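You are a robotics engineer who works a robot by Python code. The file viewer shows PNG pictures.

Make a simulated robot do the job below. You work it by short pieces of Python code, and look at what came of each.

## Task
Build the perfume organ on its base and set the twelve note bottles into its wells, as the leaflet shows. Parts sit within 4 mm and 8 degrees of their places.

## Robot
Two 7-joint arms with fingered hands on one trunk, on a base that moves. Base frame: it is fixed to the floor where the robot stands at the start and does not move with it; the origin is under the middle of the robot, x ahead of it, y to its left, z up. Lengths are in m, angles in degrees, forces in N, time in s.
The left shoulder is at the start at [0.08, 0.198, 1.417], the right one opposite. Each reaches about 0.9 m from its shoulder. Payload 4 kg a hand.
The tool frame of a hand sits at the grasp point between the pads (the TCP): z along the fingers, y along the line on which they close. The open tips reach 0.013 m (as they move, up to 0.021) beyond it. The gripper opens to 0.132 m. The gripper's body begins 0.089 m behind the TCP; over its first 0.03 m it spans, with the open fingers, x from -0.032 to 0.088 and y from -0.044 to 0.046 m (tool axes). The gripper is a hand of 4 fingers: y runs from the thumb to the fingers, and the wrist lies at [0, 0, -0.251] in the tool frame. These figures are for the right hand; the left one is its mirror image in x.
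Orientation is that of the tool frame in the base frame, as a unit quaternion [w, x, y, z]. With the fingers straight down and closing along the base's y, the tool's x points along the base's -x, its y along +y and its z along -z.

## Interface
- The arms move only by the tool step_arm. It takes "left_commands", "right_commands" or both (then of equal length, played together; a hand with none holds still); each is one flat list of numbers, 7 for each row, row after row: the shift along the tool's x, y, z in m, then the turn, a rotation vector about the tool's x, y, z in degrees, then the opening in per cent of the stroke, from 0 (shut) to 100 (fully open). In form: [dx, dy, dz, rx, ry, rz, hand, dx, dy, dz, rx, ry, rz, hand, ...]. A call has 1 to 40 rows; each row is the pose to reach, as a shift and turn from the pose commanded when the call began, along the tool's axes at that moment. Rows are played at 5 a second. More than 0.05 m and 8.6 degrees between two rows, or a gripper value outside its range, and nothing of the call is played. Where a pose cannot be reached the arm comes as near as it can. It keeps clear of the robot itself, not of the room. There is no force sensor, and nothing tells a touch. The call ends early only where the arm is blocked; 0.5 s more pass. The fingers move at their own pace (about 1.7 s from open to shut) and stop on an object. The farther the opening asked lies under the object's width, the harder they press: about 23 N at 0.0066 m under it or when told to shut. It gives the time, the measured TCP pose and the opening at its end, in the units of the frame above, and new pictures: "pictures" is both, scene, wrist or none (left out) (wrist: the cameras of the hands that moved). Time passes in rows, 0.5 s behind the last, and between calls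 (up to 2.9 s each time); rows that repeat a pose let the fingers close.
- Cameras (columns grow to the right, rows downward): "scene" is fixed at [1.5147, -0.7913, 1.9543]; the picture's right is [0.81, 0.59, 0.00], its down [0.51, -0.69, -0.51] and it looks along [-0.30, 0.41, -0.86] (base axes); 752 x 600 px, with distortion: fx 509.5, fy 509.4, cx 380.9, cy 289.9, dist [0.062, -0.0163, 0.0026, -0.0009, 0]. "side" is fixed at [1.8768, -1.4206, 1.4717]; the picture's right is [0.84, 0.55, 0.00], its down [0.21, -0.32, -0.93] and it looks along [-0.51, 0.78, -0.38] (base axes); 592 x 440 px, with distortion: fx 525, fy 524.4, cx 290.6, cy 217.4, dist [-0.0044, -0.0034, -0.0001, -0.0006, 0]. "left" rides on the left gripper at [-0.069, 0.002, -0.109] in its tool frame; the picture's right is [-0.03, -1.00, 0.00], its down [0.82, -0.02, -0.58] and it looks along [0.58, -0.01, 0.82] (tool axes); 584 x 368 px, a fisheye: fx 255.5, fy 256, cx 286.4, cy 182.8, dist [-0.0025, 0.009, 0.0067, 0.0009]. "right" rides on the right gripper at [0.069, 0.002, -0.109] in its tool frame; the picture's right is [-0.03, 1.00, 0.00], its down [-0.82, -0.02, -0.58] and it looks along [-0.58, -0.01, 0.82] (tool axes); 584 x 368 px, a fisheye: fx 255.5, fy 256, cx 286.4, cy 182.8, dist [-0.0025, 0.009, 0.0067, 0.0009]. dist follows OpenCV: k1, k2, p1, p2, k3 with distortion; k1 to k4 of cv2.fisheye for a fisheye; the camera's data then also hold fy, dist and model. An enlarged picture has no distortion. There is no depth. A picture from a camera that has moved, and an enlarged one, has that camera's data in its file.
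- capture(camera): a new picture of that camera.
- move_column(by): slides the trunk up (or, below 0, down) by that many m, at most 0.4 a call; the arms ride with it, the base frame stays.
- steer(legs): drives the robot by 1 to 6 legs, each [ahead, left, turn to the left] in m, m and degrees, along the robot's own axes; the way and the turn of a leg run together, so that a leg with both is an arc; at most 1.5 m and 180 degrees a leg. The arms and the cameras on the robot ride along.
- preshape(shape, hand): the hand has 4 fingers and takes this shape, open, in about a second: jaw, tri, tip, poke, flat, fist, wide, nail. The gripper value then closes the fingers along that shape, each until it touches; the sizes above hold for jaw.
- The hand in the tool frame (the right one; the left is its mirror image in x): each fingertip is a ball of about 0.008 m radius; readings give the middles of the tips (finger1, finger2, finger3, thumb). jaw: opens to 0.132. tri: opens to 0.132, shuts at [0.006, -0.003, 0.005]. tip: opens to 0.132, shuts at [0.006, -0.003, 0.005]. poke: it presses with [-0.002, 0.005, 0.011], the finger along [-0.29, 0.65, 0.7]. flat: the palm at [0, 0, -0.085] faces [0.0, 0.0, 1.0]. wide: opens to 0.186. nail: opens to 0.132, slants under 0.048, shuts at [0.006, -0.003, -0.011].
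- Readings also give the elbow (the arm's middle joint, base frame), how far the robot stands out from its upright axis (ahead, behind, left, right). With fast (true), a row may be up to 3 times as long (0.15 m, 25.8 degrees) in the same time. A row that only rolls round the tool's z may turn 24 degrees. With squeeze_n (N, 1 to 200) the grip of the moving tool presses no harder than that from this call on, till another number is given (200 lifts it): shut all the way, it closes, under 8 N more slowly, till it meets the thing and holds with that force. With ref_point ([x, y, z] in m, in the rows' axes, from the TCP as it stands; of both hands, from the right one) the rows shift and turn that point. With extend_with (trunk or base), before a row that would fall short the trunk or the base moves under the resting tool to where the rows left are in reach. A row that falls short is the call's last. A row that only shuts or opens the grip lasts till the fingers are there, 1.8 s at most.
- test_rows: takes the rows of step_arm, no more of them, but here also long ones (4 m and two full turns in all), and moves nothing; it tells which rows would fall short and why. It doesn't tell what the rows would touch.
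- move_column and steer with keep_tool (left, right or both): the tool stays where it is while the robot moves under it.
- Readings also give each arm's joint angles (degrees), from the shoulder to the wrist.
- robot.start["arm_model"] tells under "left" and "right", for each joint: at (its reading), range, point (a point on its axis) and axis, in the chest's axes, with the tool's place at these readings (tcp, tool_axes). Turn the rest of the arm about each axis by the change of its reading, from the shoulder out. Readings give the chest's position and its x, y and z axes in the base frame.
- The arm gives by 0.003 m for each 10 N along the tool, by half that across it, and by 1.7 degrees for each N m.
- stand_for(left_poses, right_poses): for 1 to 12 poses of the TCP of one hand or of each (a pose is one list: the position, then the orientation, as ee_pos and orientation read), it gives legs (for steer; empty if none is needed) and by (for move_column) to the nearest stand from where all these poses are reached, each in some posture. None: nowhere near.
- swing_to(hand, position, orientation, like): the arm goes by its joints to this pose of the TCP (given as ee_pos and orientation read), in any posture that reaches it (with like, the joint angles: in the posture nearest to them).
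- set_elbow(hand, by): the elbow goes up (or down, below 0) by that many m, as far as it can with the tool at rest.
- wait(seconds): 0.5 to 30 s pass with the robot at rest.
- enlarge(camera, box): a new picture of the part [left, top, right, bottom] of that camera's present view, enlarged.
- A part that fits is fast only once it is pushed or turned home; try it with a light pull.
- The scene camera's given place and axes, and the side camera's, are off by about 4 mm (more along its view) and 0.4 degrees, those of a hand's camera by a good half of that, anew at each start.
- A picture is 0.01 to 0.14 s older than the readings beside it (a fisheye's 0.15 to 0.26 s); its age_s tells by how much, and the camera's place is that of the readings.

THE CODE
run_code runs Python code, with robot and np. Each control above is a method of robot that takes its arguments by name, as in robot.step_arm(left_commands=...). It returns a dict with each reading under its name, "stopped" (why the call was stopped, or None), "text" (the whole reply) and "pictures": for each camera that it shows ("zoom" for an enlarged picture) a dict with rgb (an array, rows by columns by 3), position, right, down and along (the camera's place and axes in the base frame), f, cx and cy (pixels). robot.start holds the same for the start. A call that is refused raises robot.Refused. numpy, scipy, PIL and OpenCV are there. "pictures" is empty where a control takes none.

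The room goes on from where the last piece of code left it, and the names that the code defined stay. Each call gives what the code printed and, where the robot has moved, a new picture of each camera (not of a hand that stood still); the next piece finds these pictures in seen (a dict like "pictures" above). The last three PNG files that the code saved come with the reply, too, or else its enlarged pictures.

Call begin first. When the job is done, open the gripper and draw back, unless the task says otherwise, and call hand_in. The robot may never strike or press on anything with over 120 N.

Request:
begin()

```text
The code runs in /workdir/runs/start0.
time: 0.0
left_ee_pos: [0.6369, 0.0037, 1.1329]
left_orientation: [0.0, 0.0, 1.0, -0.001]
left_grip_width: 0.1316
left_shape: jaw
left_fingertips: [[-0.0181, 0.0747, 0.0047], [0.0176, 0.0743, 0.0059], [0.0185, -0.074, 0.0048], [-0.0185, -0.0749, 0.0052]]
left_joint angles: [-19.2, 48.1, 22.9, 45.2, 112.3, 156.8, -138.6]
left_elbow: [0.3565, 0.1027, 1.2853]
right_ee_pos: [0.3518, -0.2931, 1.0168]
right_orientation: [-0.001, 0.0, 1.0, 0.0]
right_grip_width: 0.1316
right_shape: jaw
right_fingertips: [[0.0177, 0.0738, 0.0047], [-0.0184, 0.0743, 0.0048], [-0.018, -0.0739, 0.0046], [0.0184, -0.0731, 0.0057]]
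right_joint angles: [19.4, -40.8, 68.8, 90.1, 105.9, 163.9, -3.5]
right_elbow: [0.0817, -0.1976, 1.1582]
trunk travel left (down, up): [-0.826, 0.014]
robot x, y, heading: [-0.0002, 0.0012, 0.0]
stands out: [0.731, 0.275, 0.283, 0.376]
chest position: [0.0041, -0.0007, 1.417]
chest axes: [[1.0, 0.0, -0.0023], [0.0, 1.0, 0.0008], [0.0023, -0.0008, 1.0]]
at 0 s; pictures: scene, right, left, side
```

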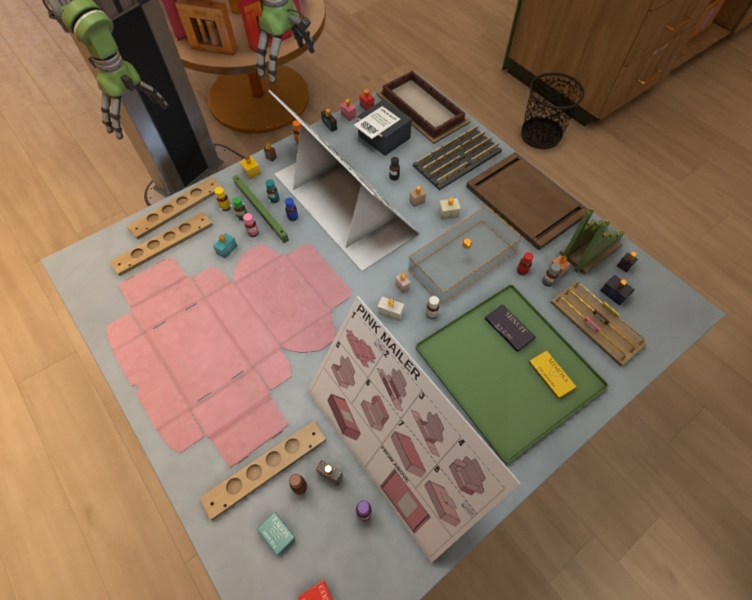

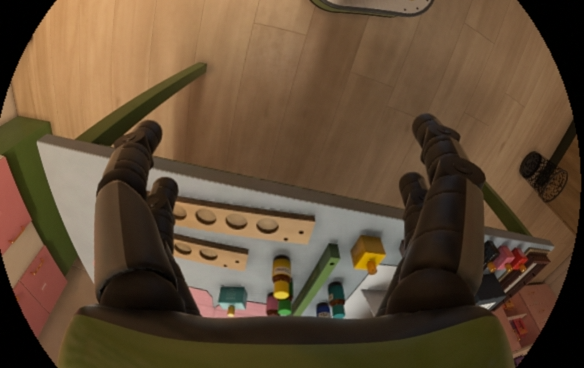

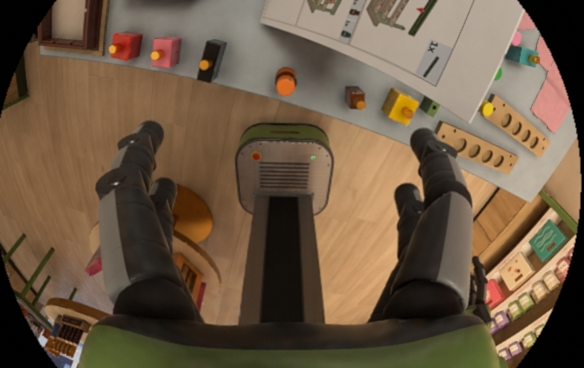

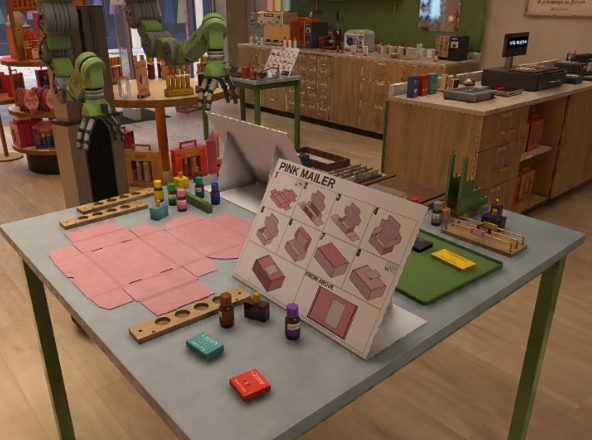

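```python
import time
print(robot.start.keys())
print(robot.start['arm_model'])
for k,v in robot.start['pictures'].items():
    print(k,{a:(b if a!='rgb' else b.shape) for a,b in v.items()})
r=robot.enlarge(camera='scene',box=[380,50,680,290])
r=robot.enlarge(camera='scene',box=[520,190,680,370])
r=robot.enlarge(camera='scene',box=[100,100,340,290])
```

```text
dict_keys(['stopped', 'text', 'time', 'left_ee_pos', 'left_orientation', 'left_grip_width', 'left_shape', 'left_fingertips', 'left_joint angles', 'left_elbow', 'right_ee_pos', 'right_orientation', 'right_grip_width', 'right_shape', 'right_fingertips', 'right_joint angles', 'right_elbow', 'trunk travel left (down, up)', 'robot x, y, heading', 'stands out', 'chest position', 'chest axes', 'pictures', 'arm_model'])
{'left': {'at': [-19.16, 48.1, 22.88, 45.16, 112.26, 156.84, -138.56], 'range': [[-107.0, 107.0], [-66.0, 124.0], [-26.0, 95.0], [2.0, 147.0], [-164.0, 164.0], [-164.0, 164.0], [-172.0, 172.0]], 'point': [[0.0765, 0.1987, 0.1002], [0.0767, 0.1986, 0.0002], [0.195, 0.1575, -0.1117], [0.3562, 0.1016, -0.1319], [0.4539, 0.0676, -0.121], [0.6297, 0.0065, -0.0291], [0.6299, 0.0065, -0.0991]], 'axis': [[-0.0023, 0.0008, 1.0], [-0.3282, -0.9446, 0.0], [-0.3282, -0.9446, 0.0], [-0.3282, -0.9446, 0.0], [-0.847, 0.2943, -0.4428], [-0.6512, 0.5735, 0.4971], [-0.0039, 0.001, 1.0]], 'slides': [False, False, False, False, False, False, False], 'tcp': [0.6306, 0.0063, -0.2805], 'tool_axes': [[-1.0, -0.0001, -0.0039], [-0.0001, 1.0, -0.001], [0.0039, -0.001, -1.0]]}, 'right': {'at': [19.37, -40.79, 68.78, 90.11, 105.86, 163.85, -3.52], 'range': [[-107.0, 107.0], [-66.0, 124.0], [-26.0, 95.0], [2.0, 147.0], [-164.0, 164.0], [-164.0, 164.0], [-172.0, 172.0]], 'point': [[0.0765, -0.1963, 0.1005], [0.0767, -0.1964, 0.0005],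 [-0.0265, -0.1601, -0.1269], [0.0782, -0.1969, -0.2581], [0.1754, -0.2311, -0.2436], [0.3478, -0.2918, -0.1454], [0.3481, -0.2918, -0.2154]], 'axis': [[0.0023, -0.0008, -1.0], [-0.3317, -0.9434, 0.0], [-0.3317, -0.9434, 0.0], [-0.3317, -0.9434, 0.0], [0.8311, -0.2923, 0.4731], [0.866, -0.0537, -0.4972], [0.0034, -0.0008, -1.0]], 'slides': [False, False, False, False, False, False, False], 'tcp': [0.3487, -0.292, -0.3968], 'tool_axes': [[-1.0, 0.0002, -0.0034], [0.0002, 1.0, -0.0008], [0.0034, -0.0008, -1.0]]}}
scene {'position': array([ 1.5147, -0.7913,  1.9543]), 'right': array([0.8067, 0.5909, 0.    ]), 'down': array([ 0.5068, -0.6919, -0.5142]), 'along': array([-0.3038,  0.4148, -0.8577]), 'f': 509.5, 'cx': 380.9, 'cy': 289.9, 'fy': 509.4, 'dist': array([ 0.062 , -0.0163,  0.0026, -0.0009,  0.    ]), 'model': 'radial', 'age_s': 0.072, 'rgb': (600, 752, 3)}
right {'position': array([ 0.285 , -0.291 ,  1.1257]), 'right': array([0.0239, 0.9997, 0.0015]), 'down': array([ 0.8176, -0.0204,  0.5754]), 'along': array([ 0.5752, -0.0125, -0.8179]), 'f': 255.5, 'cx': 286.4, 'cy': 182.8, 'fy': 256.0, 'dist': array([-0.0025,  0.009 ,  0.0067,  0.0009]), 'model': 'fisheye', 'age_s': 0.198, 'rgb': (368, 584, 3)}
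left {'position': array([0.7058, 0.0078, 1.2416]), 'right': array([ 2.500e-02, -9.997e-01, -4.000e-04]), 'down': array([-0.8159, -0.0206,  0.5777]), 'along': array([-0.5775, -0.0141, -0.8162]), 'f': 255.5, 'cx': 286.4, 'cy': 182.8, 'fy': 256.0, 'dist': array([-0.0025,  0.009 ,  0.0067,  0.0009]), 'model': 'fisheye', 'age_s': 0.225, 'rgb': (368, 584, 3)}
side {'position': array([ 1.8768, -1.4206,  1.4717]), 'right': array([0.838 , 0.5456, 0.    ]), 'down': array([ 0.2067, -0.3175, -0.9255]), 'along': array([-0.505 ,  0.7756, -0.3788]), 'f': 525.0, 'cx': 290.6, 'cy': 217.4, 'fy': 524.4, 'dist': array([-0.0044, -0.0034, -0.0001, -0.0006,  0.    ]), 'model': 'radial', 'age_s': 0.103, 'rgb': (440, 592, 3)}
at 0 s; pictures: 002_zoom.png, 003_zoom.png, 004_zoom.png
```

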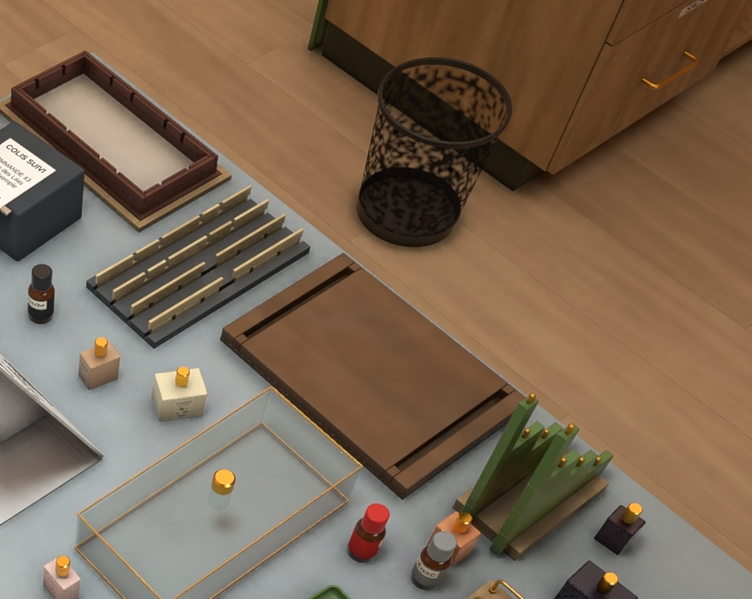

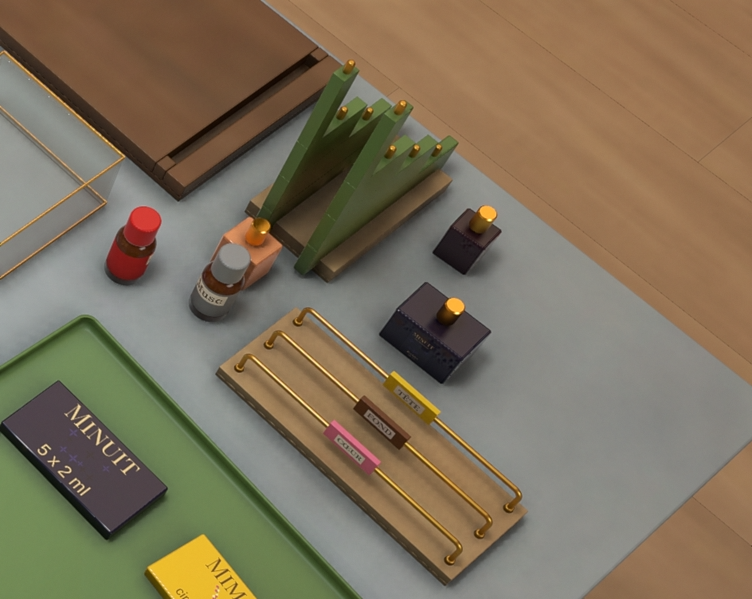

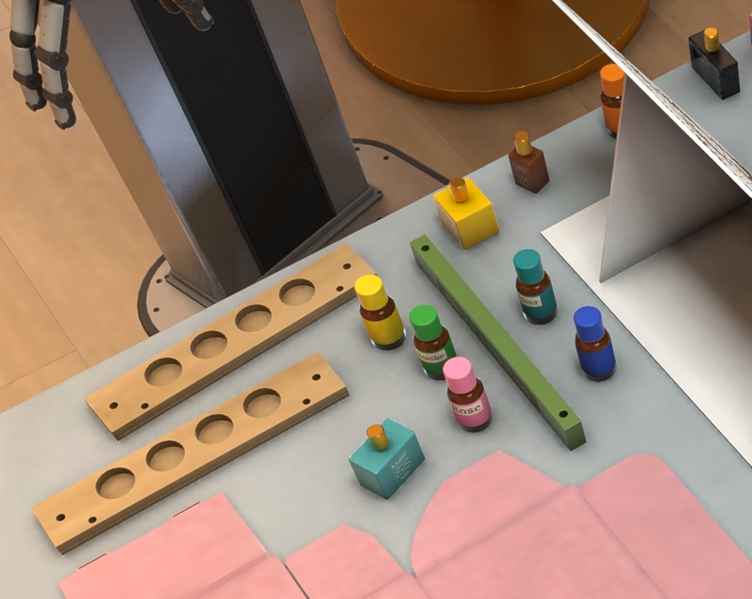

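```python
helpers = r'''
import numpy as np, cv2
from scipy.spatial.transform import Rotation as Rot
from PIL import Image
def q2R(q): return Rot.from_quat([q[1],q[2],q[3],q[0]]).as_matrix()
def R2q(R):
    q=Rot.from_matrix(R).as_quat(); return [float(q[3]),float(q[0]),float(q[1]),float(q[2])]
def camR(p): return np.stack([p['right'],p['down'],p['along']],1)
def Kof(p): return np.array([[p['f'],0,p['cx']],[0,p.get('fy',p['f']),p['cy']],[0,0,1.]])
def ray(p,u,v):
    K=Kof(p); pt=np.array([[[u,v]]],float)
    m=p.get('model')
    if m=='fisheye':
        x=(u-p['cx'])/p['f']; y=(v-p['cy'])/p['fy']; r=np.hypot(x,y); k=p['dist']; t=r
        for i in range(20):
            t=t-(t*(1+k[0]*t**2+k[1]*t**4+k[2]*t**6+k[3]*t**8)-r)/(1+3*k[0]*t**2+5*k[1]*t**4+7*k[2]*t**6+9*k[3]*t**8)
        s=np.sin(t)/max(r,1e-9); d=np.array([x*s,y*s,np.cos(t)])
    elif m=='radial':
        n=cv2.undistortPoints(pt,K,np.array(p['dist'],float))[0,0]; d=np.array([n[0],n[1],1])
    else:
        d=np.array([(u-p['cx'])/p['f'],(v-p['cy'])/p.get('fy',p['f']),1])
    d=camR(p)@d
    return np.array(p['position'],float), d/np.linalg.norm(d)
def onz(p,u,v,z):
    o,d=ray(p,u,v); return o+d*(z-o[2])/d[2]
def proj(p,P):
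    P=np.atleast_2d(np.array(P,float)); c=(P-p['position'])@np.linalg.inv(camR(p)).T
    m=p.get('model')
    if m=='fisheye':
        r=np.hypot(c[:,0],c[:,1]); t=np.arctan2(r,c[:,2]); k=p['dist']
        td=t*(1+k[0]*t**2+k[1]*t**4+k[2]*t**6+k[3]*t**8); s=td/np.maximum(r,1e-9)
        x=c[:,0]*s;y=c[:,1]*s
    else:
        x=c[:,0]/c[:,2];y=c[:,1]/c[:,2]
        if m=='radial':
            k1,k2,p1,p2,k3=p['dist']; r2=x*x+y*y; f=1+k1*r2+k2*r2**2+k3*r2**3
            x,y=x*f+2*p1*x*y+p2*(r2+2*x*x), y*f+p1*(r2+2*y*y)+2*p2*x*y
    return np.stack([x*p['f']+p['cx'],y*p.get('fy',p['f'])+p['cy']],1)
def tri(*obs):
    A=np.zeros((3,3));b=np.zeros(3);rs=[]
    for p,u,v in obs:
        o,d=ray(p,u,v);M=np.eye(3)-np.outer(d,d);A+=M;b+=M@o;rs.append((o,M))
    X=np.linalg.solve(A,b)
    return X,[round(float(np.linalg.norm(M@(X-o))),4) for o,M in rs]
def save(img,name): Image.fromarray(np.ascontiguousarray(img).astype(np.uint8)).save(name)
def ortho(p,x0,x1,y0,y1,z,res=0.001,grid=0.05):
    # picture with +x up, +y left
    xs=np.arange(x1,x0,-res);ys=np.arange(y1,y0,-res)
    X,Y=np.meshgrid(xs,ys,indexing='ij')
    uv=proj(p,np.stack([X.ravel(),Y.ravel(),np.full(X.size,z)],1)).astype(np.float32)
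    im=cv2.remap(p['rgb'],uv[:,0].reshape(X.shape),uv[:,1].reshape(X.shape),cv2.INTER_CUBIC).copy()
    if grid:
        for x in np.arange(np.ceil(x0/grid)*grid,x1,grid):
            r=int(round((x1-x)/res)); cv2.line(im,(0,r),(8,r),(255,0,0),1); cv2.putText(im,'%.2f'%x,(9,r+4),0,0.35,(255,0,0),1)
            for y in np.arange(np.ceil(y0/grid)*grid,y1,grid):
                c=int(round((y1-y)/res)); cv2.drawMarker(im,(c,r),(255,0,0),cv2.MARKER_CROSS,5,1)
        for y in np.arange(np.ceil(y0/grid)*grid,y1,grid):
            c=int(round((y1-y)/res)); cv2.putText(im,'%.2f'%y,(c-14,12),0,0.35,(255,0,0),1)
    return im
'''
open('/workdir/h.py','w').write(helpers); exec(helpers)
np.set_printoptions(precision=4,suppress=True,linewidth=150)
S0=robot.start['pictures']
sc,sd=S0['scene'],S0['side']
print(tri((sc,43,261),(sd,0,225)))
print(tri((sc,724,314),(sd,585,237)))
print(tri((sc,363,506),(sd,292,305)))
print(tri((sc,360,296),(sd,279,158)))
print(tri((sc,269,91),(sd,209,113)))
r=robot.enlarge(camera='left',box=[250,0,540,150])
r=robot.enlarge(camera='side',box=[400,130,550,270])
r=robot.enlarge(camera='scene',box=[180,400,400,600])
print({a:(b if a!='rgb' else b.shape) for a,b in r['pictures']['zoom'].items()})
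```

```text
(array([ 0.3925, -0.6988,  0.8679]), [0.0018, 0.0018])
(array([1.8334, 0.179 , 0.8514]), [0.0051, 0.0051])
(array([ 1.4025, -0.6906,  0.9332]), [0.0019, 0.0019])
(array([ 1.1988, -0.4277,  1.1316]), [0.001, 0.001])
(array([ 0.6779, -0.0951,  1.1305]), [0.0076, 0.0076])
{'position': array([ 1.5147, -0.7913,  1.9543]), 'right': array([0.8067, 0.5909, 0.    ]), 'down': array([ 0.5068, -0.6919, -0.5142]), 'along': array([-0.3038,  0.4148, -0.8577]), 'f': 1570.5, 'cx': 652.0, 'cy': -334.3, 'age_s': 0.072, 'rgb': (599, 752, 3)}
at 0 s; pictures: 005_zoom.png, 006_zoom.png, 007_zoom.png
```

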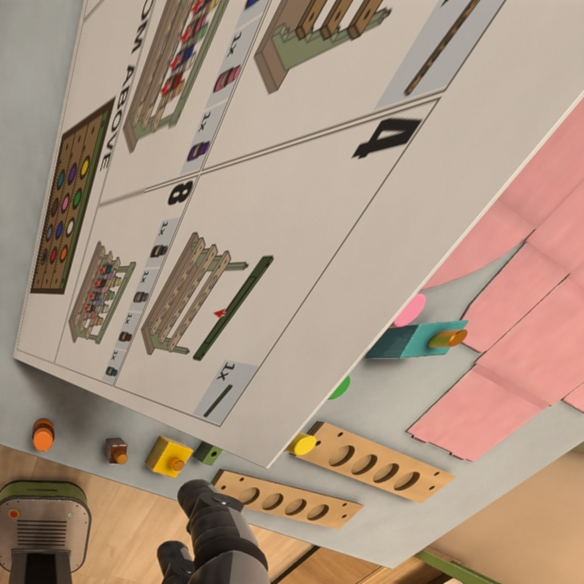

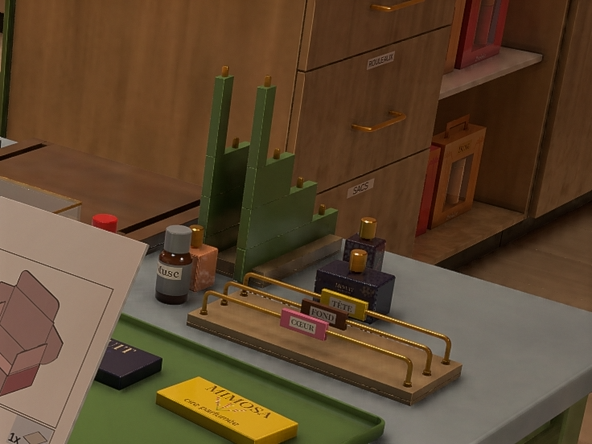

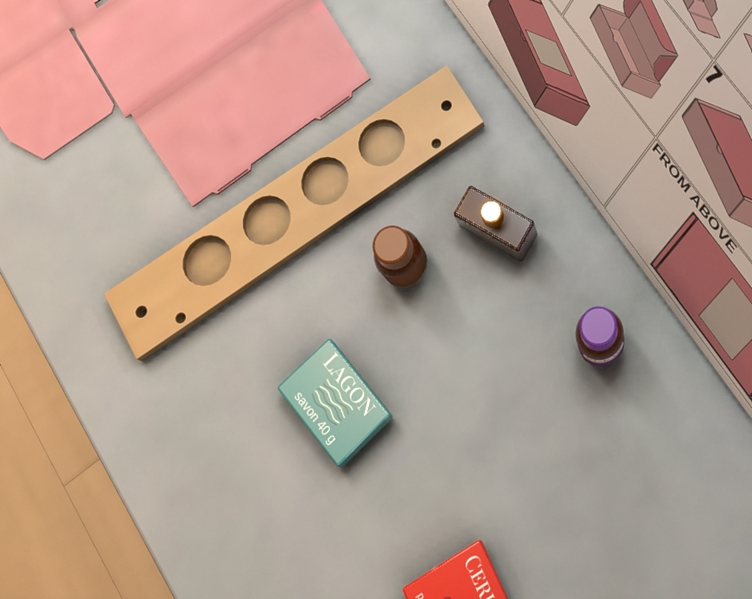

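```python
im=ortho(sc,0.3,2.0,-1.15,0.7,0.86,res=0.0016,grid=0.1); save(im,'map.png')
print(im.shape)
```

```text
(1063, 1157, 3)
at 0 s; pictures: map.png
```

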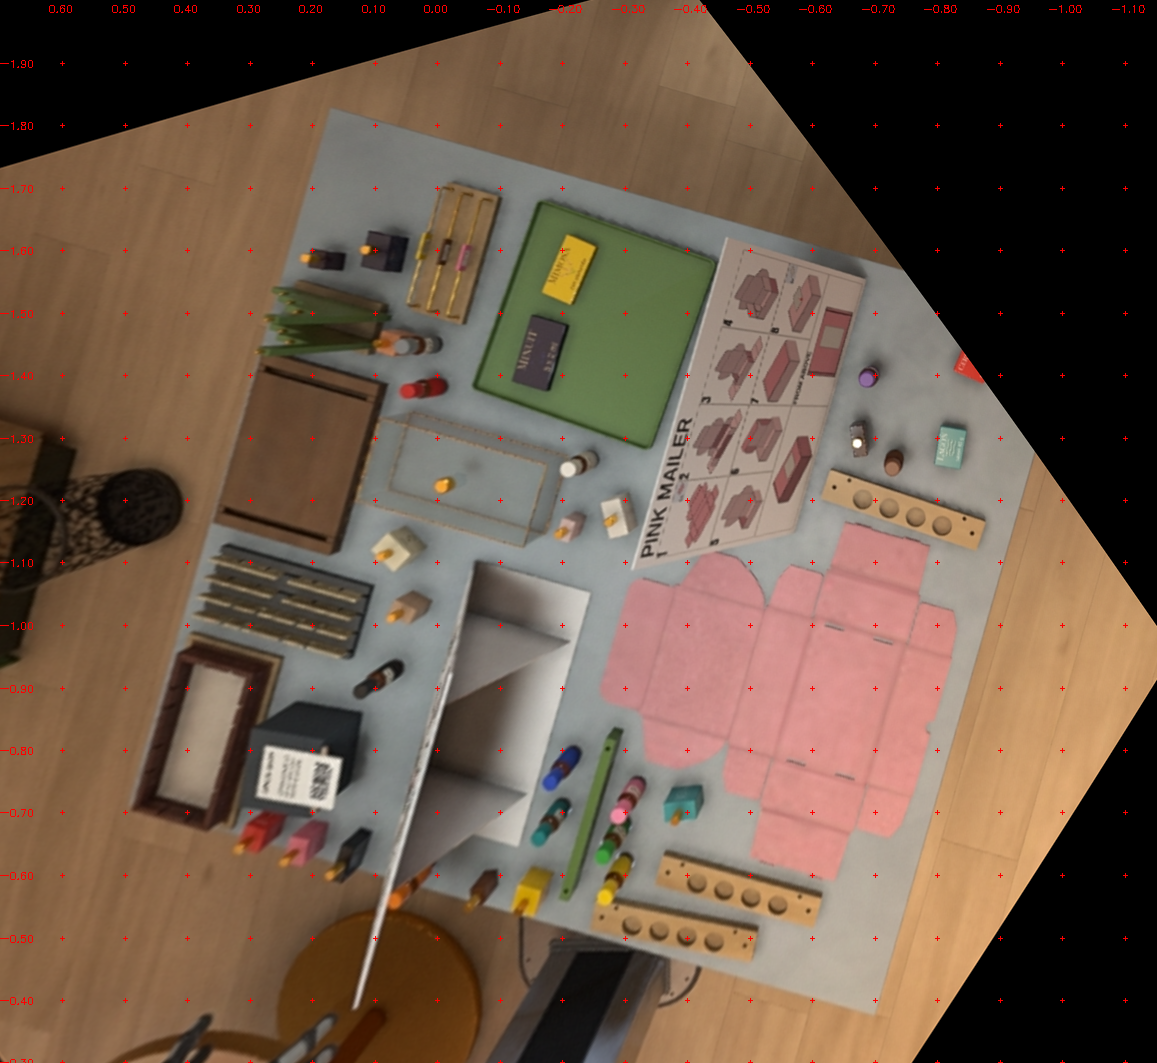

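```python
h2 = r'''
from scipy.optimize import least_squares
AM=robot.start['arm_model']
ST={'r':robot.start}
def upd(r):
    if 'left_ee_pos' in r: ST['r']=r
    if r.get('stopped'): print('STOPPED:',r['stopped'])
    return r
def pose(h):
    r=ST['r']; return np.array(r[h+'_ee_pos'],float), q2R(r[h+'_orientation'])
def chest():
    r=ST['r']; return np.array(r['chest position'],float), np.array(r['chest axes'],float).T
def joints(h): return np.array(ST['r'][h+'_joint angles'],float)
def fk_c(h,q,full=False):
    m=AM[h]; R=np.eye(3); t=np.zeros(3); pts=[]
    for i in range(7):
        a=np.array(m['axis'][i]); a=a/np.linalg.norm(a); p=np.array(m['point'][i])
        pts.append(R@p+t)
        Ri=Rot.from_rotvec(a*np.radians(q[i]-m['at'][i])).as_matrix()
        t=R@(p-Ri@p)+t; R=R@Ri
    P=R@np.array(m['tcp'])+t; RR=R@np.array(m['tool_axes']).T
    return (P,RR,np.array(pts)) if full else (P,RR)
def chest_at(x,y,hd,z):
    R=Rot.from_euler('z',hd,degrees=True).as_matrix(); return np.array([x,y,z])+R@np.array([0.004,-0.001,0]),R
def ik(h,P,R,q0=None,ch=None,margin=3):
    c,Rc=ch if ch is not None else chest()
    Pc=Rc.T@(np.array(P)-c); Rt=Rc.T@R
    rg=np.array(AM[h]['range']); lo=rg[:,0]+margin; hi=rg[:,1]-margin
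    q0=joints(h) if q0 is None else np.array(q0,float)
    q0=np.clip(q0,lo+.01,hi-.01)
    def f(q):
        p,r=fk_c(h,q)
        return np.r_[(p-Pc)*1000,np.degrees(Rot.from_matrix(Rt.T@r).as_rotvec())*3,(q-q0)*0.003]
    s=least_squares(f,q0,bounds=(lo,hi),max_nfev=80)
    e=f(s.x); return s.x,np.linalg.norm(e[:3]),np.linalg.norm(e[3:6])/3
def Rz(a): return Rot.from_euler('z',a,degrees=True).as_matrix()
def Rx(a): return Rot.from_euler('x',a,degrees=True).as_matrix()
def Ry(a): return Rot.from_euler('y',a,degrees=True).as_matrix()
DOWN=np.diag([-1.,1,-1])
def Rdown(yaw): return Rz(yaw)@DOWN
GR={'left':100.,'right':100.}
def mkrows(h,wps,step=0.04,astep=7.,start=None):
    P0,R0=start if start is not None else pose(h)
    rows=[];Pp,Rp=P0,R0;g=GR[h]
    for w in wps:
        P=np.array(w[0],float) if w[0] is not None else Pp
        R=w[1] if len(w)>1 and w[1] is not None else Rp
        if len(w)>2 and w[2] is not None: g=w[2]
        st=w[3] if len(w)>3 else step
        rv=Rot.from_matrix(Rp.T@R).as_rotvec()
        n=int(max(1,np.ceil(np.linalg.norm(P-Pp)/st),np.ceil(np.degrees(np.linalg.norm(rv))/astep)))
        for i in range(1,n+1):
            Pi=Pp+(P-Pp)*i/n; Ri=Rp@Rot.from_rotvec(rv*i/n).as_matrix()
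            rows.append((Pi,Ri,g))
        Pp,Rp=P,R
    return rows
def flat(P0,R0,rows):
    out=[]
    for P,R,g in rows:
        out+=list(R0.T@(P-P0))+list(np.degrees(Rot.from_matrix(R0.T@R).as_rotvec()))+[g]
    return [float(x) for x in out]
def test(h,wps,**k):
    P0,R0=pose(h); rows=mkrows(h,wps,**k)
    if len(rows)>40: rows=[rows[int(i)] for i in np.linspace(0,len(rows)-1,40)]
    r=robot.test_rows(**{h+'_commands':flat(P0,R0,rows)}); return r['text']
def go(h,wps,step=0.04,astep=7.,quiet=False,**kw):
    rows=mkrows(h,wps,step,astep)
    while rows:
        P0,R0=pose(h); part=rows[:40]; rows=rows[40:]
        r=upd(robot.step_arm(**{h+'_commands':flat(P0,R0,part)},**kw)); GR[h]=part[-1][2]
        P,R=pose(h); e=P-part[-1][0]; ea=np.degrees(Rot.from_matrix(part[-1][1].T@R).magnitude())
        if r.get('stopped') or np.linalg.norm(e)>0.01 or ea>3:
            print('SHORT',e,ea,r['text'][:400]); return False
    if not quiet: print(h,'at',P,'err mm',np.round(e*1000,1),'deg %.1f'%ea,'w',r[h+'_grip_width'],'q',r[h+'_joint angles'])
    return True
def cap(c): return robot.capture(camera=c)['pictures'][c]
def zoom(c,box): return robot.enlarge(camera=c,box=[int(b) for b in box])['pictures']['zoom']
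def status():
    r=ST['r']
    for k in ['time','robot x, y, heading','stands out','chest position','trunk travel left (down, up)','left_ee_pos','left_joint angles','left_elbow','left_grip_width','right_ee_pos','right_joint angles','right_elbow','right_grip_width']: print(k,r[k])
'''
open('/workdir/h2.py','w').write(h2); exec(h2)
for h in ['left','right']:
    c,Rc=chest(); P,R=fk_c(h,joints(h)); print(Rc@P+c, pose(h)[0]); print(Rc@R)
im=ortho(sc,-1.5,2.4,-1.5,2.6,0.0,res=0.004,grid=0.2); save(im,'floor.png')
print(onz(sc,543,135,0), onz(sc,590,128,0),onz(sc,503,70,0),onz(sc,260,100,0))
```

```text
[0.6341 0.0053 1.1354] [0.6369 0.0037 1.1329]
[[-1.      0.002   0.0028]
 [ 0.002   1.     -0.0007]
 [-0.0028 -0.0007 -1.    ]]
[ 0.3519 -0.2922  1.0192] [ 0.3518 -0.2931  1.0168]
[[-1.      0.0012  0.0014]
 [ 0.0012  1.      0.0013]
 [-0.0013  0.0013 -1.    ]]
[ 0.9519  1.4622 -0.    ] [1.1325 1.6571 0.    ] [ 0.5064  1.8152 -0.    ] [-0.4775  0.7655  0.    ]
at 0 s; pictures: floor.png
```

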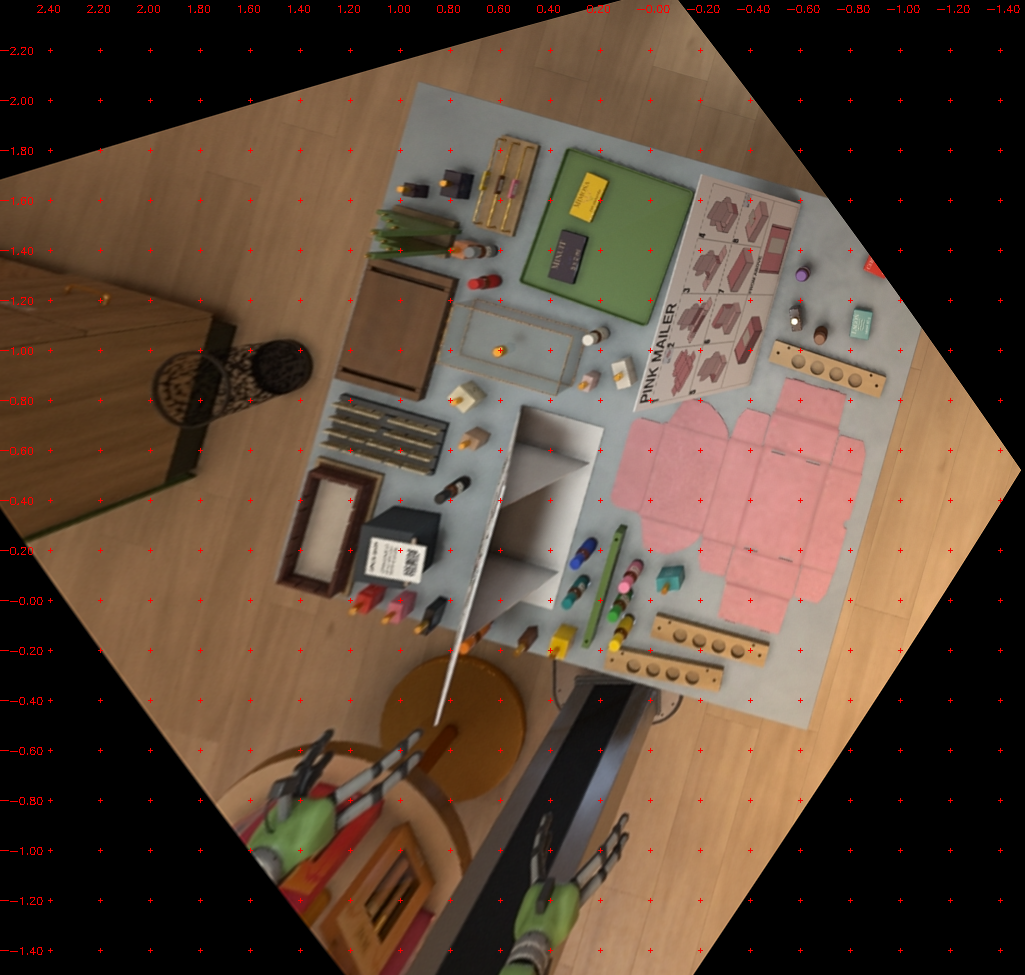

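```python
ch=chest_at(0,0,0,1.417)
for z in [1.25,1.2,1.15,1.1,1.05,1.0,0.95,0.88,0.8]:
    s=''
    for d in [0.15,0.2,0.25,0.3,0.35,0.4,0.45,0.5,0.55,0.6,0.65]:
        q,e,ea=ik('right',[0.08+d,-0.198,z],Rdown(0),q0=[0,0,40,60,100,140,0],ch=ch,margin=1)
        s+=' %4d'%(q[5]) if e<1 and ea<.5 else '    .'
    print(z,s)
r=zoom('side',[0,0,300,220])
r=zoom('left',[180,100,400,340])
for z in [0.7,0.8,0.9]:
    print(z,[onz(sc,u,v,z)[:2] for u,v in [(325,10),(310,42),(270,62),(220,71),(178,64)]])
```

```text
1.25     .    .    .    .    .    .    .    .  162  162    .
1.2     .    .    .    .    .    .    .  162  162  162    .
1.15     .    .    .    .    .    .  162  162  162  152  116
1.1     .    .    .    .    .  162  162  162  159  141    .
1.05     .    .  162  162  162  162  162  159  146  129    .
1.0   161  162  162  162  162  161  154  144  133  117    .
0.95   140  147  151  151  149  145  139  131  120  103    .
0.88   117  123  127  128  127  124  121  113  102    .    .
0.8    98  103  106  107  106  104   99   91    .    .    .
0.7 [array([0.0725, 0.7823]), array([0.161 , 0.5794]), array([0.1184, 0.3914]), array([0.0047, 0.2377]), array([-0.1501,  0.1711])]
0.8 [array([0.1875, 0.6569]), array([0.269 , 0.4701]), array([0.2297, 0.2971]), array([0.1251, 0.1556]), array([-0.0174,  0.0944])]
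0.9 [array([0.3025, 0.5314]), array([0.3769, 0.3608]), array([0.341 , 0.2028]), array([0.2455, 0.0736]), array([0.1153, 0.0176])]
at 0 s; pictures: 008_zoom.png, 009_zoom.png
```

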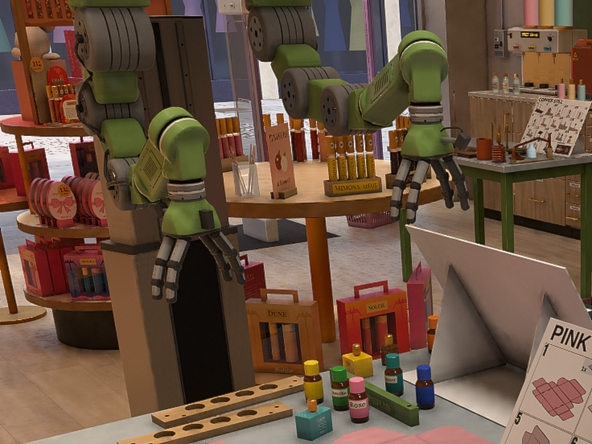

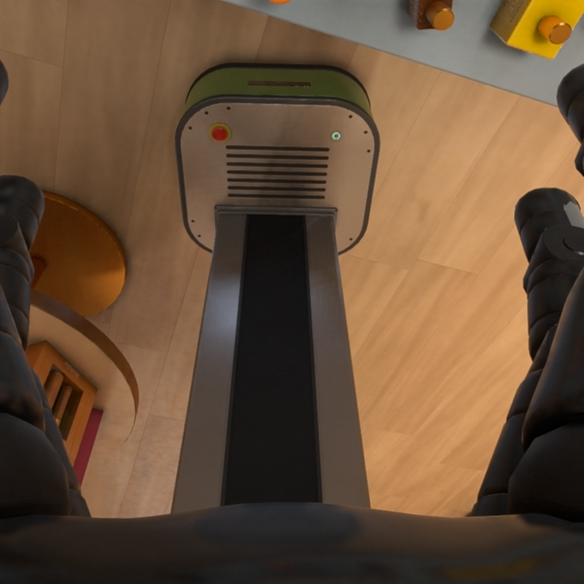

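```python
def fitc(P):
    A=np.c_[2*P[:,0],2*P[:,1],np.ones(len(P))];b=(P[:,:2]**2).sum(1);s=np.linalg.lstsq(A,b,rcond=None)[0];return s[:2],np.sqrt(s[2]+s[0]**2+s[1]**2)
print('foot',fitc(np.array([onz(sc,u,v,0.02) for u,v in [(208,95),(220,118),(255,131),(290,121),(308,95),(300,72)]])))
for z in [0.3,0.4,0.5,0.6]:
    print(z,fitc(np.array([onz(sc,u,v,z) for u,v in [(325,10),(310,42),(270,62),(220,71),(178,64)]])))
# camera-aim helper
CAM={'right':(np.array([0.069,0.002,-0.109]),None),'left':(np.array([-0.069,0.002,-0.109]),None)}
for h in ['left','right']:
    P,R=np.array(robot.start[h+'_ee_pos']),q2R(robot.start[h+'_orientation']); p=S0[h]
    CAM[h]=(R.T@(p['position']-P),R.T@camR(p)); print(CAM[h])
def aim(h,C,T,upright=True):
    a=np.array(T,float)-np.array(C,float);a/=np.linalg.norm(a)
    r=np.cross(a,[0,0,1.]);r/=np.linalg.norm(r)
    if not upright:r=-r
    Rc=np.stack([r,np.cross(a,r),a],1); R=Rc@CAM[h][1].T
    u,_,vt=np.linalg.svd(R);R=u@vt
    return np.array(C)-R@CAM[h][0],R
for up in [True,False]:
    P,R=aim('left',[0.72,0.3,1.25],[0.89,-0.09,1.0],up); print(P,R,ik('left',P,R))
```

```text
foot (array([-0.4909,  0.7827]), np.float64(0.2852969359756948))
0.3 (array([-0.778 ,  0.9714]), np.float64(0.5024581442827772))
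0.4 (array([-0.6394,  0.8648]), np.float64(0.4720852890399084))
0.5 (array([-0.5008,  0.7583]), np.float64(0.44171243379703895))
0.6 (array([-0.3622,  0.6517]), np.float64(0.4113395785541713))
(array([-0.0689,  0.0039, -0.1087]), array([[-0.025 ,  0.8159,  0.5775],
       [-0.9997, -0.0218, -0.0125],
       [ 0.0024, -0.5777,  0.8162]]))
(array([ 0.067 ,  0.0021, -0.1088]), array([[-0.0239, -0.8164, -0.5768],
       [ 0.9997, -0.0204, -0.0125],
       [-0.0015, -0.577 ,  0.8167]]))
[0.7634 0.1944 1.1905] [[ 0.0567  0.9165  0.396 ]
 [-0.0675  0.3992 -0.9144]
 [-0.9961  0.0251  0.0845]] (array([   6.6525,   52.0282,  -12.1457,   96.8786,  161.    ,  123.6588, -169.    ]), np.float64(51.716412856055406), np.float64(61.708075336694804))
[0.7652 0.2024 1.1793] [[ 0.3413 -0.9251  0.1665]
 [-0.8454 -0.3795 -0.3759]
 [ 0.4109 -0.0125 -0.9116]] (array([  8.1676,  80.5489, -12.1444,  37.6938, 161.    , 119.8689, -21.9971]), np.float64(5.429030038548592), np.float64(2.172589414251066))
at 0 s; pictures: none, as the robot has not moved
```

```python
def HD(h,yaw): return Rdown(yaw) if h=='right' else Rdown(yaw+180)
r=upd(robot.steer(legs=[[-0.12,-0.05,0]])); status()
P,R=pose('left')
wps=[([0.42,0.1,1.1],R),([0.3,0.12,1.03],Rdown(90)),([0.26,0.12,1.02],Rdown(180))]
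print(test('left',wps))
wps2=[([0.42,0.1,1.1],R),([0.3,0.12,1.03],Rdown(-90)),([0.26,0.12,1.02],Rdown(180))]
print(test('left',wps2))
```

```text
time 1.9
robot x, y, heading [-0.1224, -0.0511, -0.1]
stands out [0.729, 0.275, 0.282, 0.377]
chest position [-0.1219, -0.0526, 1.4165]
trunk travel left (down, up) [-0.826, 0.014]
left_ee_pos [0.5121, -0.048, 1.1344]
left_joint angles [-19.2, 48.4, 22.5, 45.0, 112.5, 156.6, -138.4]
left_elbow [0.2381, 0.0484, 1.284]
left_grip_width 0.1316
right_ee_pos [0.2305, -0.345, 1.0181]
right_joint angles [19.4, -40.7, 69.0, 89.8, 105.8, 163.9, -3.6]
right_elbow [-0.0392, -0.2486, 1.1585]
right_grip_width 0.1316
left hand would fall short: row 31 (row 31: joint 3, 7 at its end (1 is at the shoulder); short by 0.002 m and 144.0 degrees; another posture of the arm reaches the last pose; with extend_with the robot looks for a place from which the rows are in reach)
left fingertips at the last pose, as now bent (base frame): [[0.243, 0.047, 1.014], [0.279, 0.047, 1.014], [0.279, 0.195, 1.014], [0.243, 0.195, 1.014]]
left hand would fall short: row 11, 12, 13, 14, 15, 16, 17, 18, 19, 20, 21, 22, 23, 24, 25, 26, 27, 28, 29, 30, 31 (row 11: joint 3, 7 at its end (1 is at the shoulder); short by 0.013 m and 8.0 degrees; another posture of the arm reaches the last pose; with extend_with the robot looks for a place from which the rows are in reach)
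left fingertips at the last pose, as now bent (base frame): [[0.243, 0.047, 1.014], [0.279, 0.047, 1.014], [0.279, 0.195, 1.014], [0.243, 0.195, 1.014]]
at 2 s; pictures: scene, right, left, side
```

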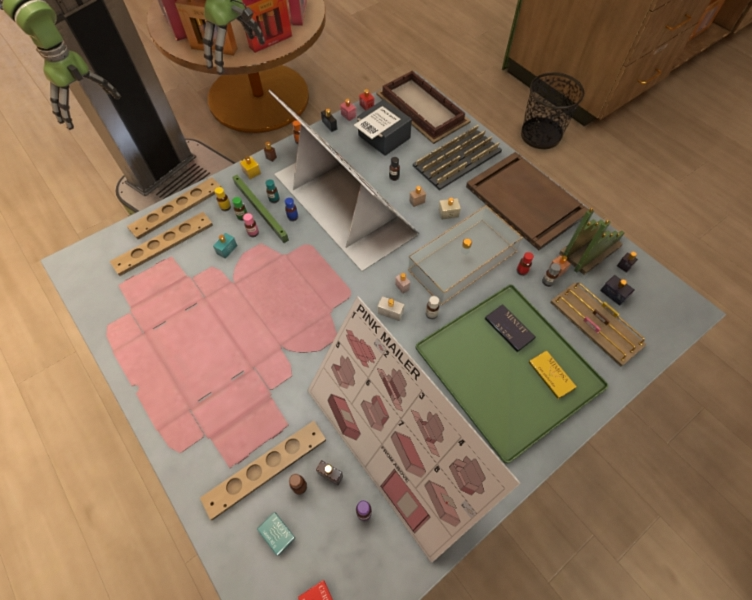

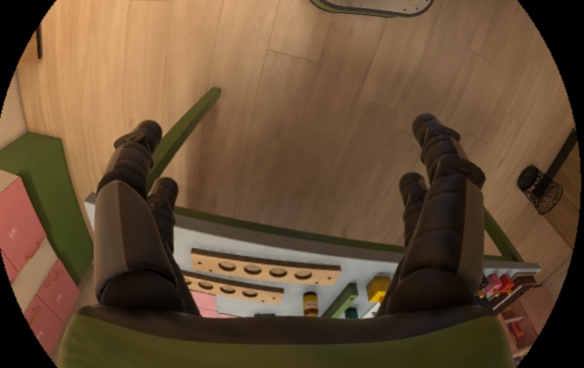

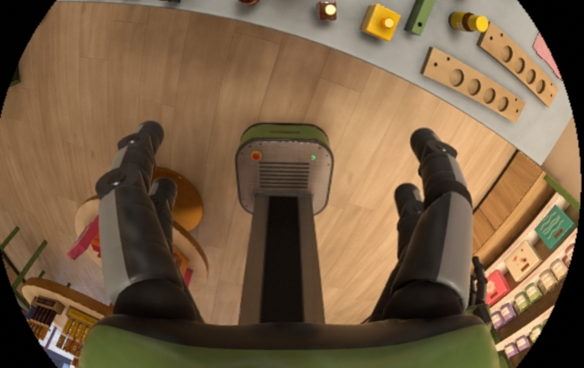

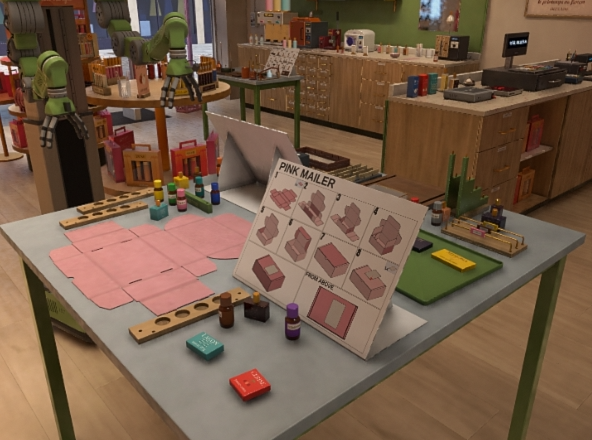

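```python
h3=r'''
def HD(h,yaw): return Rdown(yaw) if h=='right' else Rdown(yaw+180)
def go(h,wps,step=0.04,astep=7.,quiet=False,start=None,**kw):
    rows=mkrows(h,wps,step,astep,start=start)
    while rows:
        P0,R0=pose(h) if start is None else start; n=0
        while n<min(40,len(rows)) and np.degrees(Rot.from_matrix(R0.T@rows[n][1]).magnitude())<130: n+=1
        part=rows[:n]; rows=rows[n:]
        r=upd(robot.step_arm(**{h+'_commands':flat(P0,R0,part)},**kw)); GR[h]=part[-1][2]
        if start is not None: start=part[-1][:2]
        P,R=pose(h); e=P-part[-1][0]; ea=np.degrees(Rot.from_matrix(part[-1][1].T@R).magnitude())
        if r.get('stopped') or np.linalg.norm(e)>0.01 or ea>3:
            print('SHORT',e,ea,r['text'][:400]); return False
    if not quiet: print(h,'at',P,'err mm',np.round(e*1000,1),'deg %.1f'%ea,'w',r[h+'_grip_width'],'q',r[h+'_joint angles'])
    return True
'''
exec(h3)
P,R=pose('left')
go('left',[([0.42,0.06,1.1],R),([0.3,0.1,1.03],Rdown(90)),([0.25,0.11,1.02],Rdown(180))])
go('right',[([0.25,-0.21,1.02],Rdown(0))])
status()
```

```text
left at [0.2508 0.1091 1.0201] err mm [ 0.8 -0.9  0.1] deg 0.5 w 0.1316 q [-7.0, -43.3, 72.7, 84.4, 118.0, 150.6, 34.9]
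right at [ 0.252  -0.2113  1.0187] err mm [ 2.  -1.3 -1.3] deg 0.2 w 0.1316 q [-7.2, -39.2, 66.7, 88.3, 112.8, 156.3, 30.0]
time 11.8
robot x, y, heading [-0.122, -0.0509, -0.1]
stands out [0.433, 0.275, 0.275, 0.275]
chest position [-0.1187, -0.0506, 1.4337]
trunk travel left (down, up) [-0.842, -0.003]
left_ee_pos [0.2509, 0.1095, 1.0202]
left_joint angles [-7.0, -43.3, 72.7, 84.5, 118.0, 150.6, 34.9]
left_elbow [-0.0396, 0.1461, 1.1799]
left_grip_width 0.1316
right_ee_pos [0.252, -0.2113, 1.0187]
right_joint angles [-7.2, -39.2, 66.7, 88.3, 112.8, 156.3, 30.0]
right_elbow [-0.0335, -0.2473, 1.1701]
right_grip_width 0.1316
at 12 s; pictures: scene, right, left, side
```

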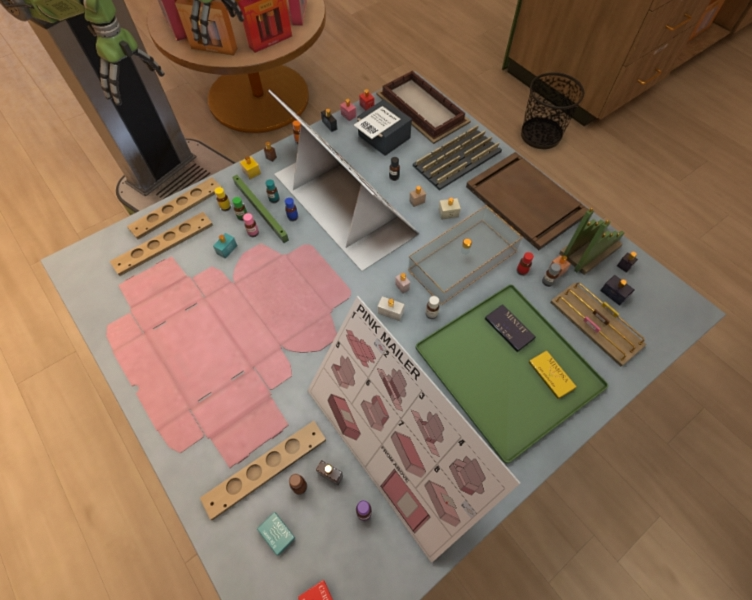

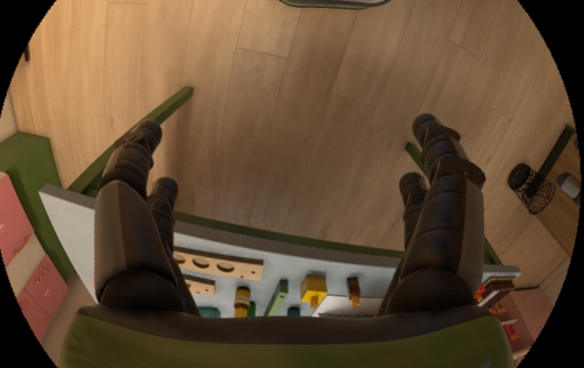

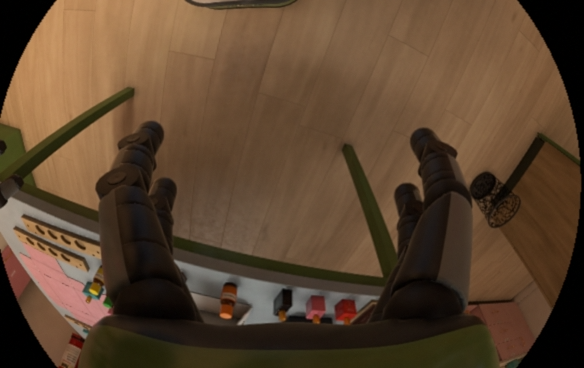

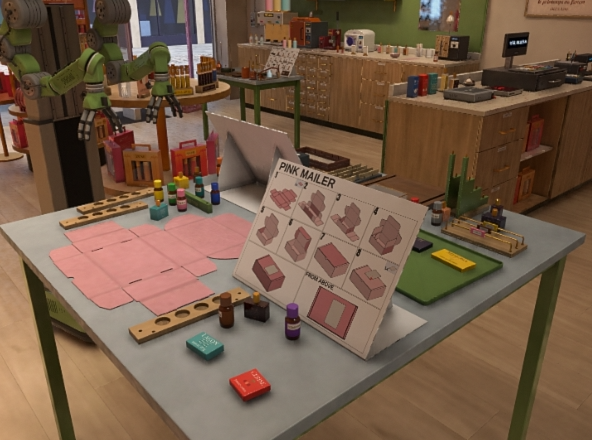

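```python
h4=r'''
TA=-15.05; TC=np.array([1.107,-0.265,0.]); RT=Rz(TA)
def W(u,v,z=0.): return TC+RT@np.array([u,v,z])
def T(P): return (np.array(P,float)-TC)@RT
def wrap(a): return (a+180)%360-180
def base():
    x,y,hd=ST['r']['robot x, y, heading']; t=T([x,y,0]); return np.array([t[0],t[1],wrap(hd-TA)])
def drive(wps,**kw):
    # waypoints (u,v,heading in table frame); each one: turn first, then straight
    for w in wps:
        u,v,hd=base(); legs=[]
        dh=wrap(w[2]-hd) if w[2] is not None else 0
        if abs(dh)>0.7: legs.append([0,0,float(dh)]); hd+=dh
        if w[0] is not None:
            d=Rz(-hd)@np.array([w[0]-u,w[1]-v,0]); n=int(np.ceil(np.linalg.norm(d)/1.45))
            if np.linalg.norm(d)>0.004:
                legs+= [[float(d[0]/n),float(d[1]/n),0]]*n
        if not legs: continue
        r=upd(robot.steer(legs=legs,**kw))
        if r.get('stopped'): print(r['text'][:300]); return False
    print('base',base()); return True
'''
exec(h4)
print(base())
drive([(-1.1,-0.1,None),(-0.98,0.0,90),(-0.98,1.05,90),(-0.2,1.1,0)])
status()
```

```text
[-1.2424 -0.1124 14.95  ]
base [-0.1907  1.0893 -0.65  ]
time 34.4
robot x, y, heading [1.2057, 0.8364, -15.7]
stands out [0.433, 0.275, 0.275, 0.275]
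chest position [1.2058, 0.8365, 1.4327]
trunk travel left (down, up) [-0.842, -0.002]
left_ee_pos [1.6042, 0.8896, 1.0214]
left_joint angles [-7.1, -43.6, 72.7, 84.7, 118.0, 150.6, 34.9]
left_elbow [1.332, 1.0035, 1.182]
left_grip_width 0.1316
right_ee_pos [1.5175, 0.5815, 1.018]
right_joint angles [-7.1, -39.6, 66.7, 88.7, 112.9, 156.2, 30.0]
right_elbow [1.2281, 0.6275, 1.1726]
right_grip_width 0.1316
at 34 s; pictures: scene, right, left, side
```

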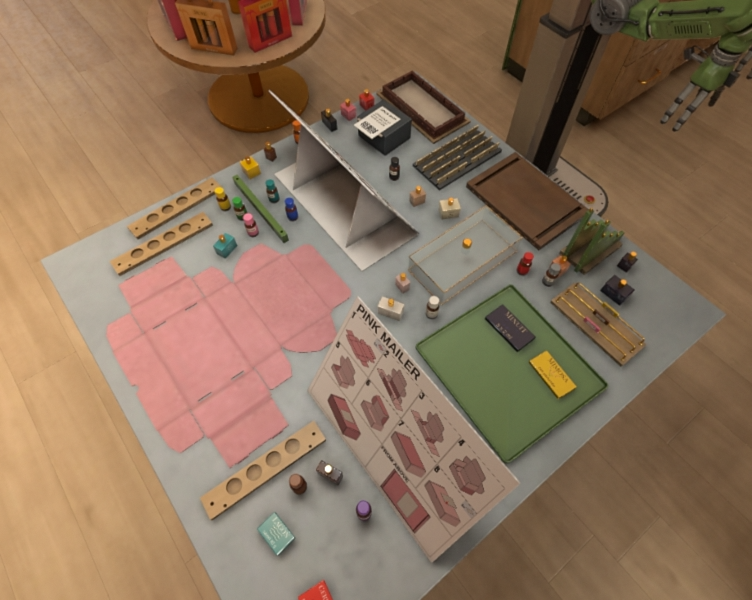

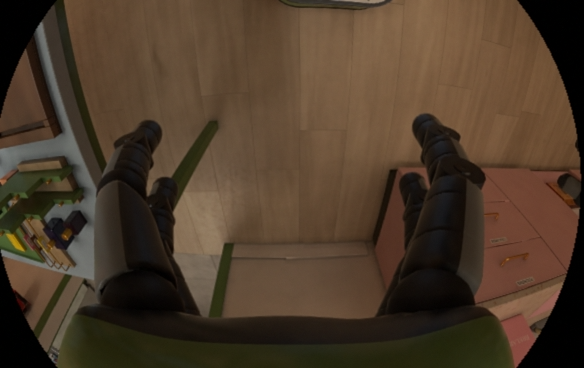

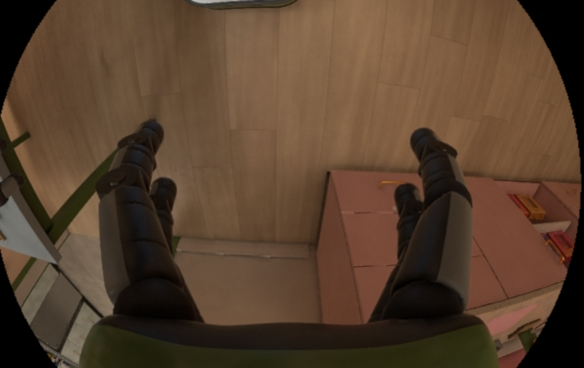

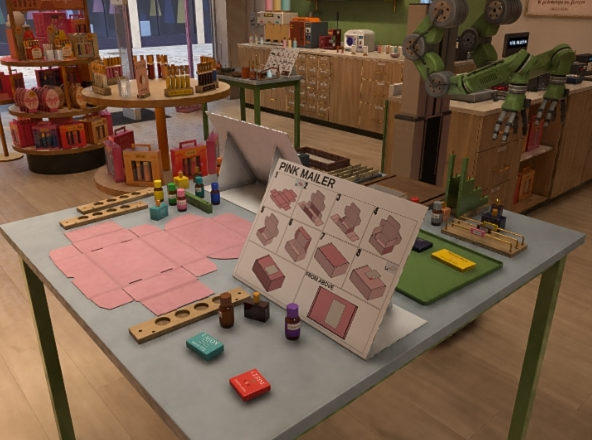

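```python
drive([(-0.12,1.08,-90)])
for C in [(-0.26,0.5,1.2),(-0.26,0.5,1.15),(-0.26,0.55,1.2)]:
    P,R=aim('right',W(*C),W(-0.26,0.11,1.0),False); print(T(P),R[:,2],ik('right',P,R))
P,R=aim('right',W(-0.26,0.5,1.2),W(-0.26,0.11,0.95),False)
print(T(P),R[:,2]); print(test('right',[(pose('right')[0]+[0,0,0.08],R),(P,R)]))
```

```text
base [ -0.1224   1.0758 -91.05  ]
[-0.2607  0.3902  1.1347] [-0.1218 -0.4471 -0.8861] (array([ -7.3166,  19.9641,  40.9372,  61.2995, 138.2618, 116.3745,  55.378 ]), np.float64(0.0003238328312630628), np.float64(3.449358815343413e-05))
[-0.2607  0.3839  1.0968] [-0.1457 -0.5357 -0.8317] (array([ -7.5696,  13.4497,  39.5175,  64.3904, 145.1341, 101.0021,  63.5191]), np.float64(0.00032118055137043104), np.float64(5.2768325864025935e-05))
[-0.2607  0.4372  1.14  ] [-0.1326 -0.487  -0.8633] (array([ -8.1569,   6.683 ,  48.4055,  72.3741, 135.3549, 120.2929,  53.5571]), np.float64(0.0002308647578641217), np.float64(4.211246380282516e-05))
[-0.2607  0.397   1.1244] [-0.0992 -0.3629 -0.9265]
every row is in reach
right fingertips at the last pose, as now bent (base frame): [[1.031, 0.185, 1.115], [1.023, 0.152, 1.128], [0.879, 0.188, 1.13], [0.887, 0.22, 1.116]]
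at 40 s; pictures: scene, right, left, side
```

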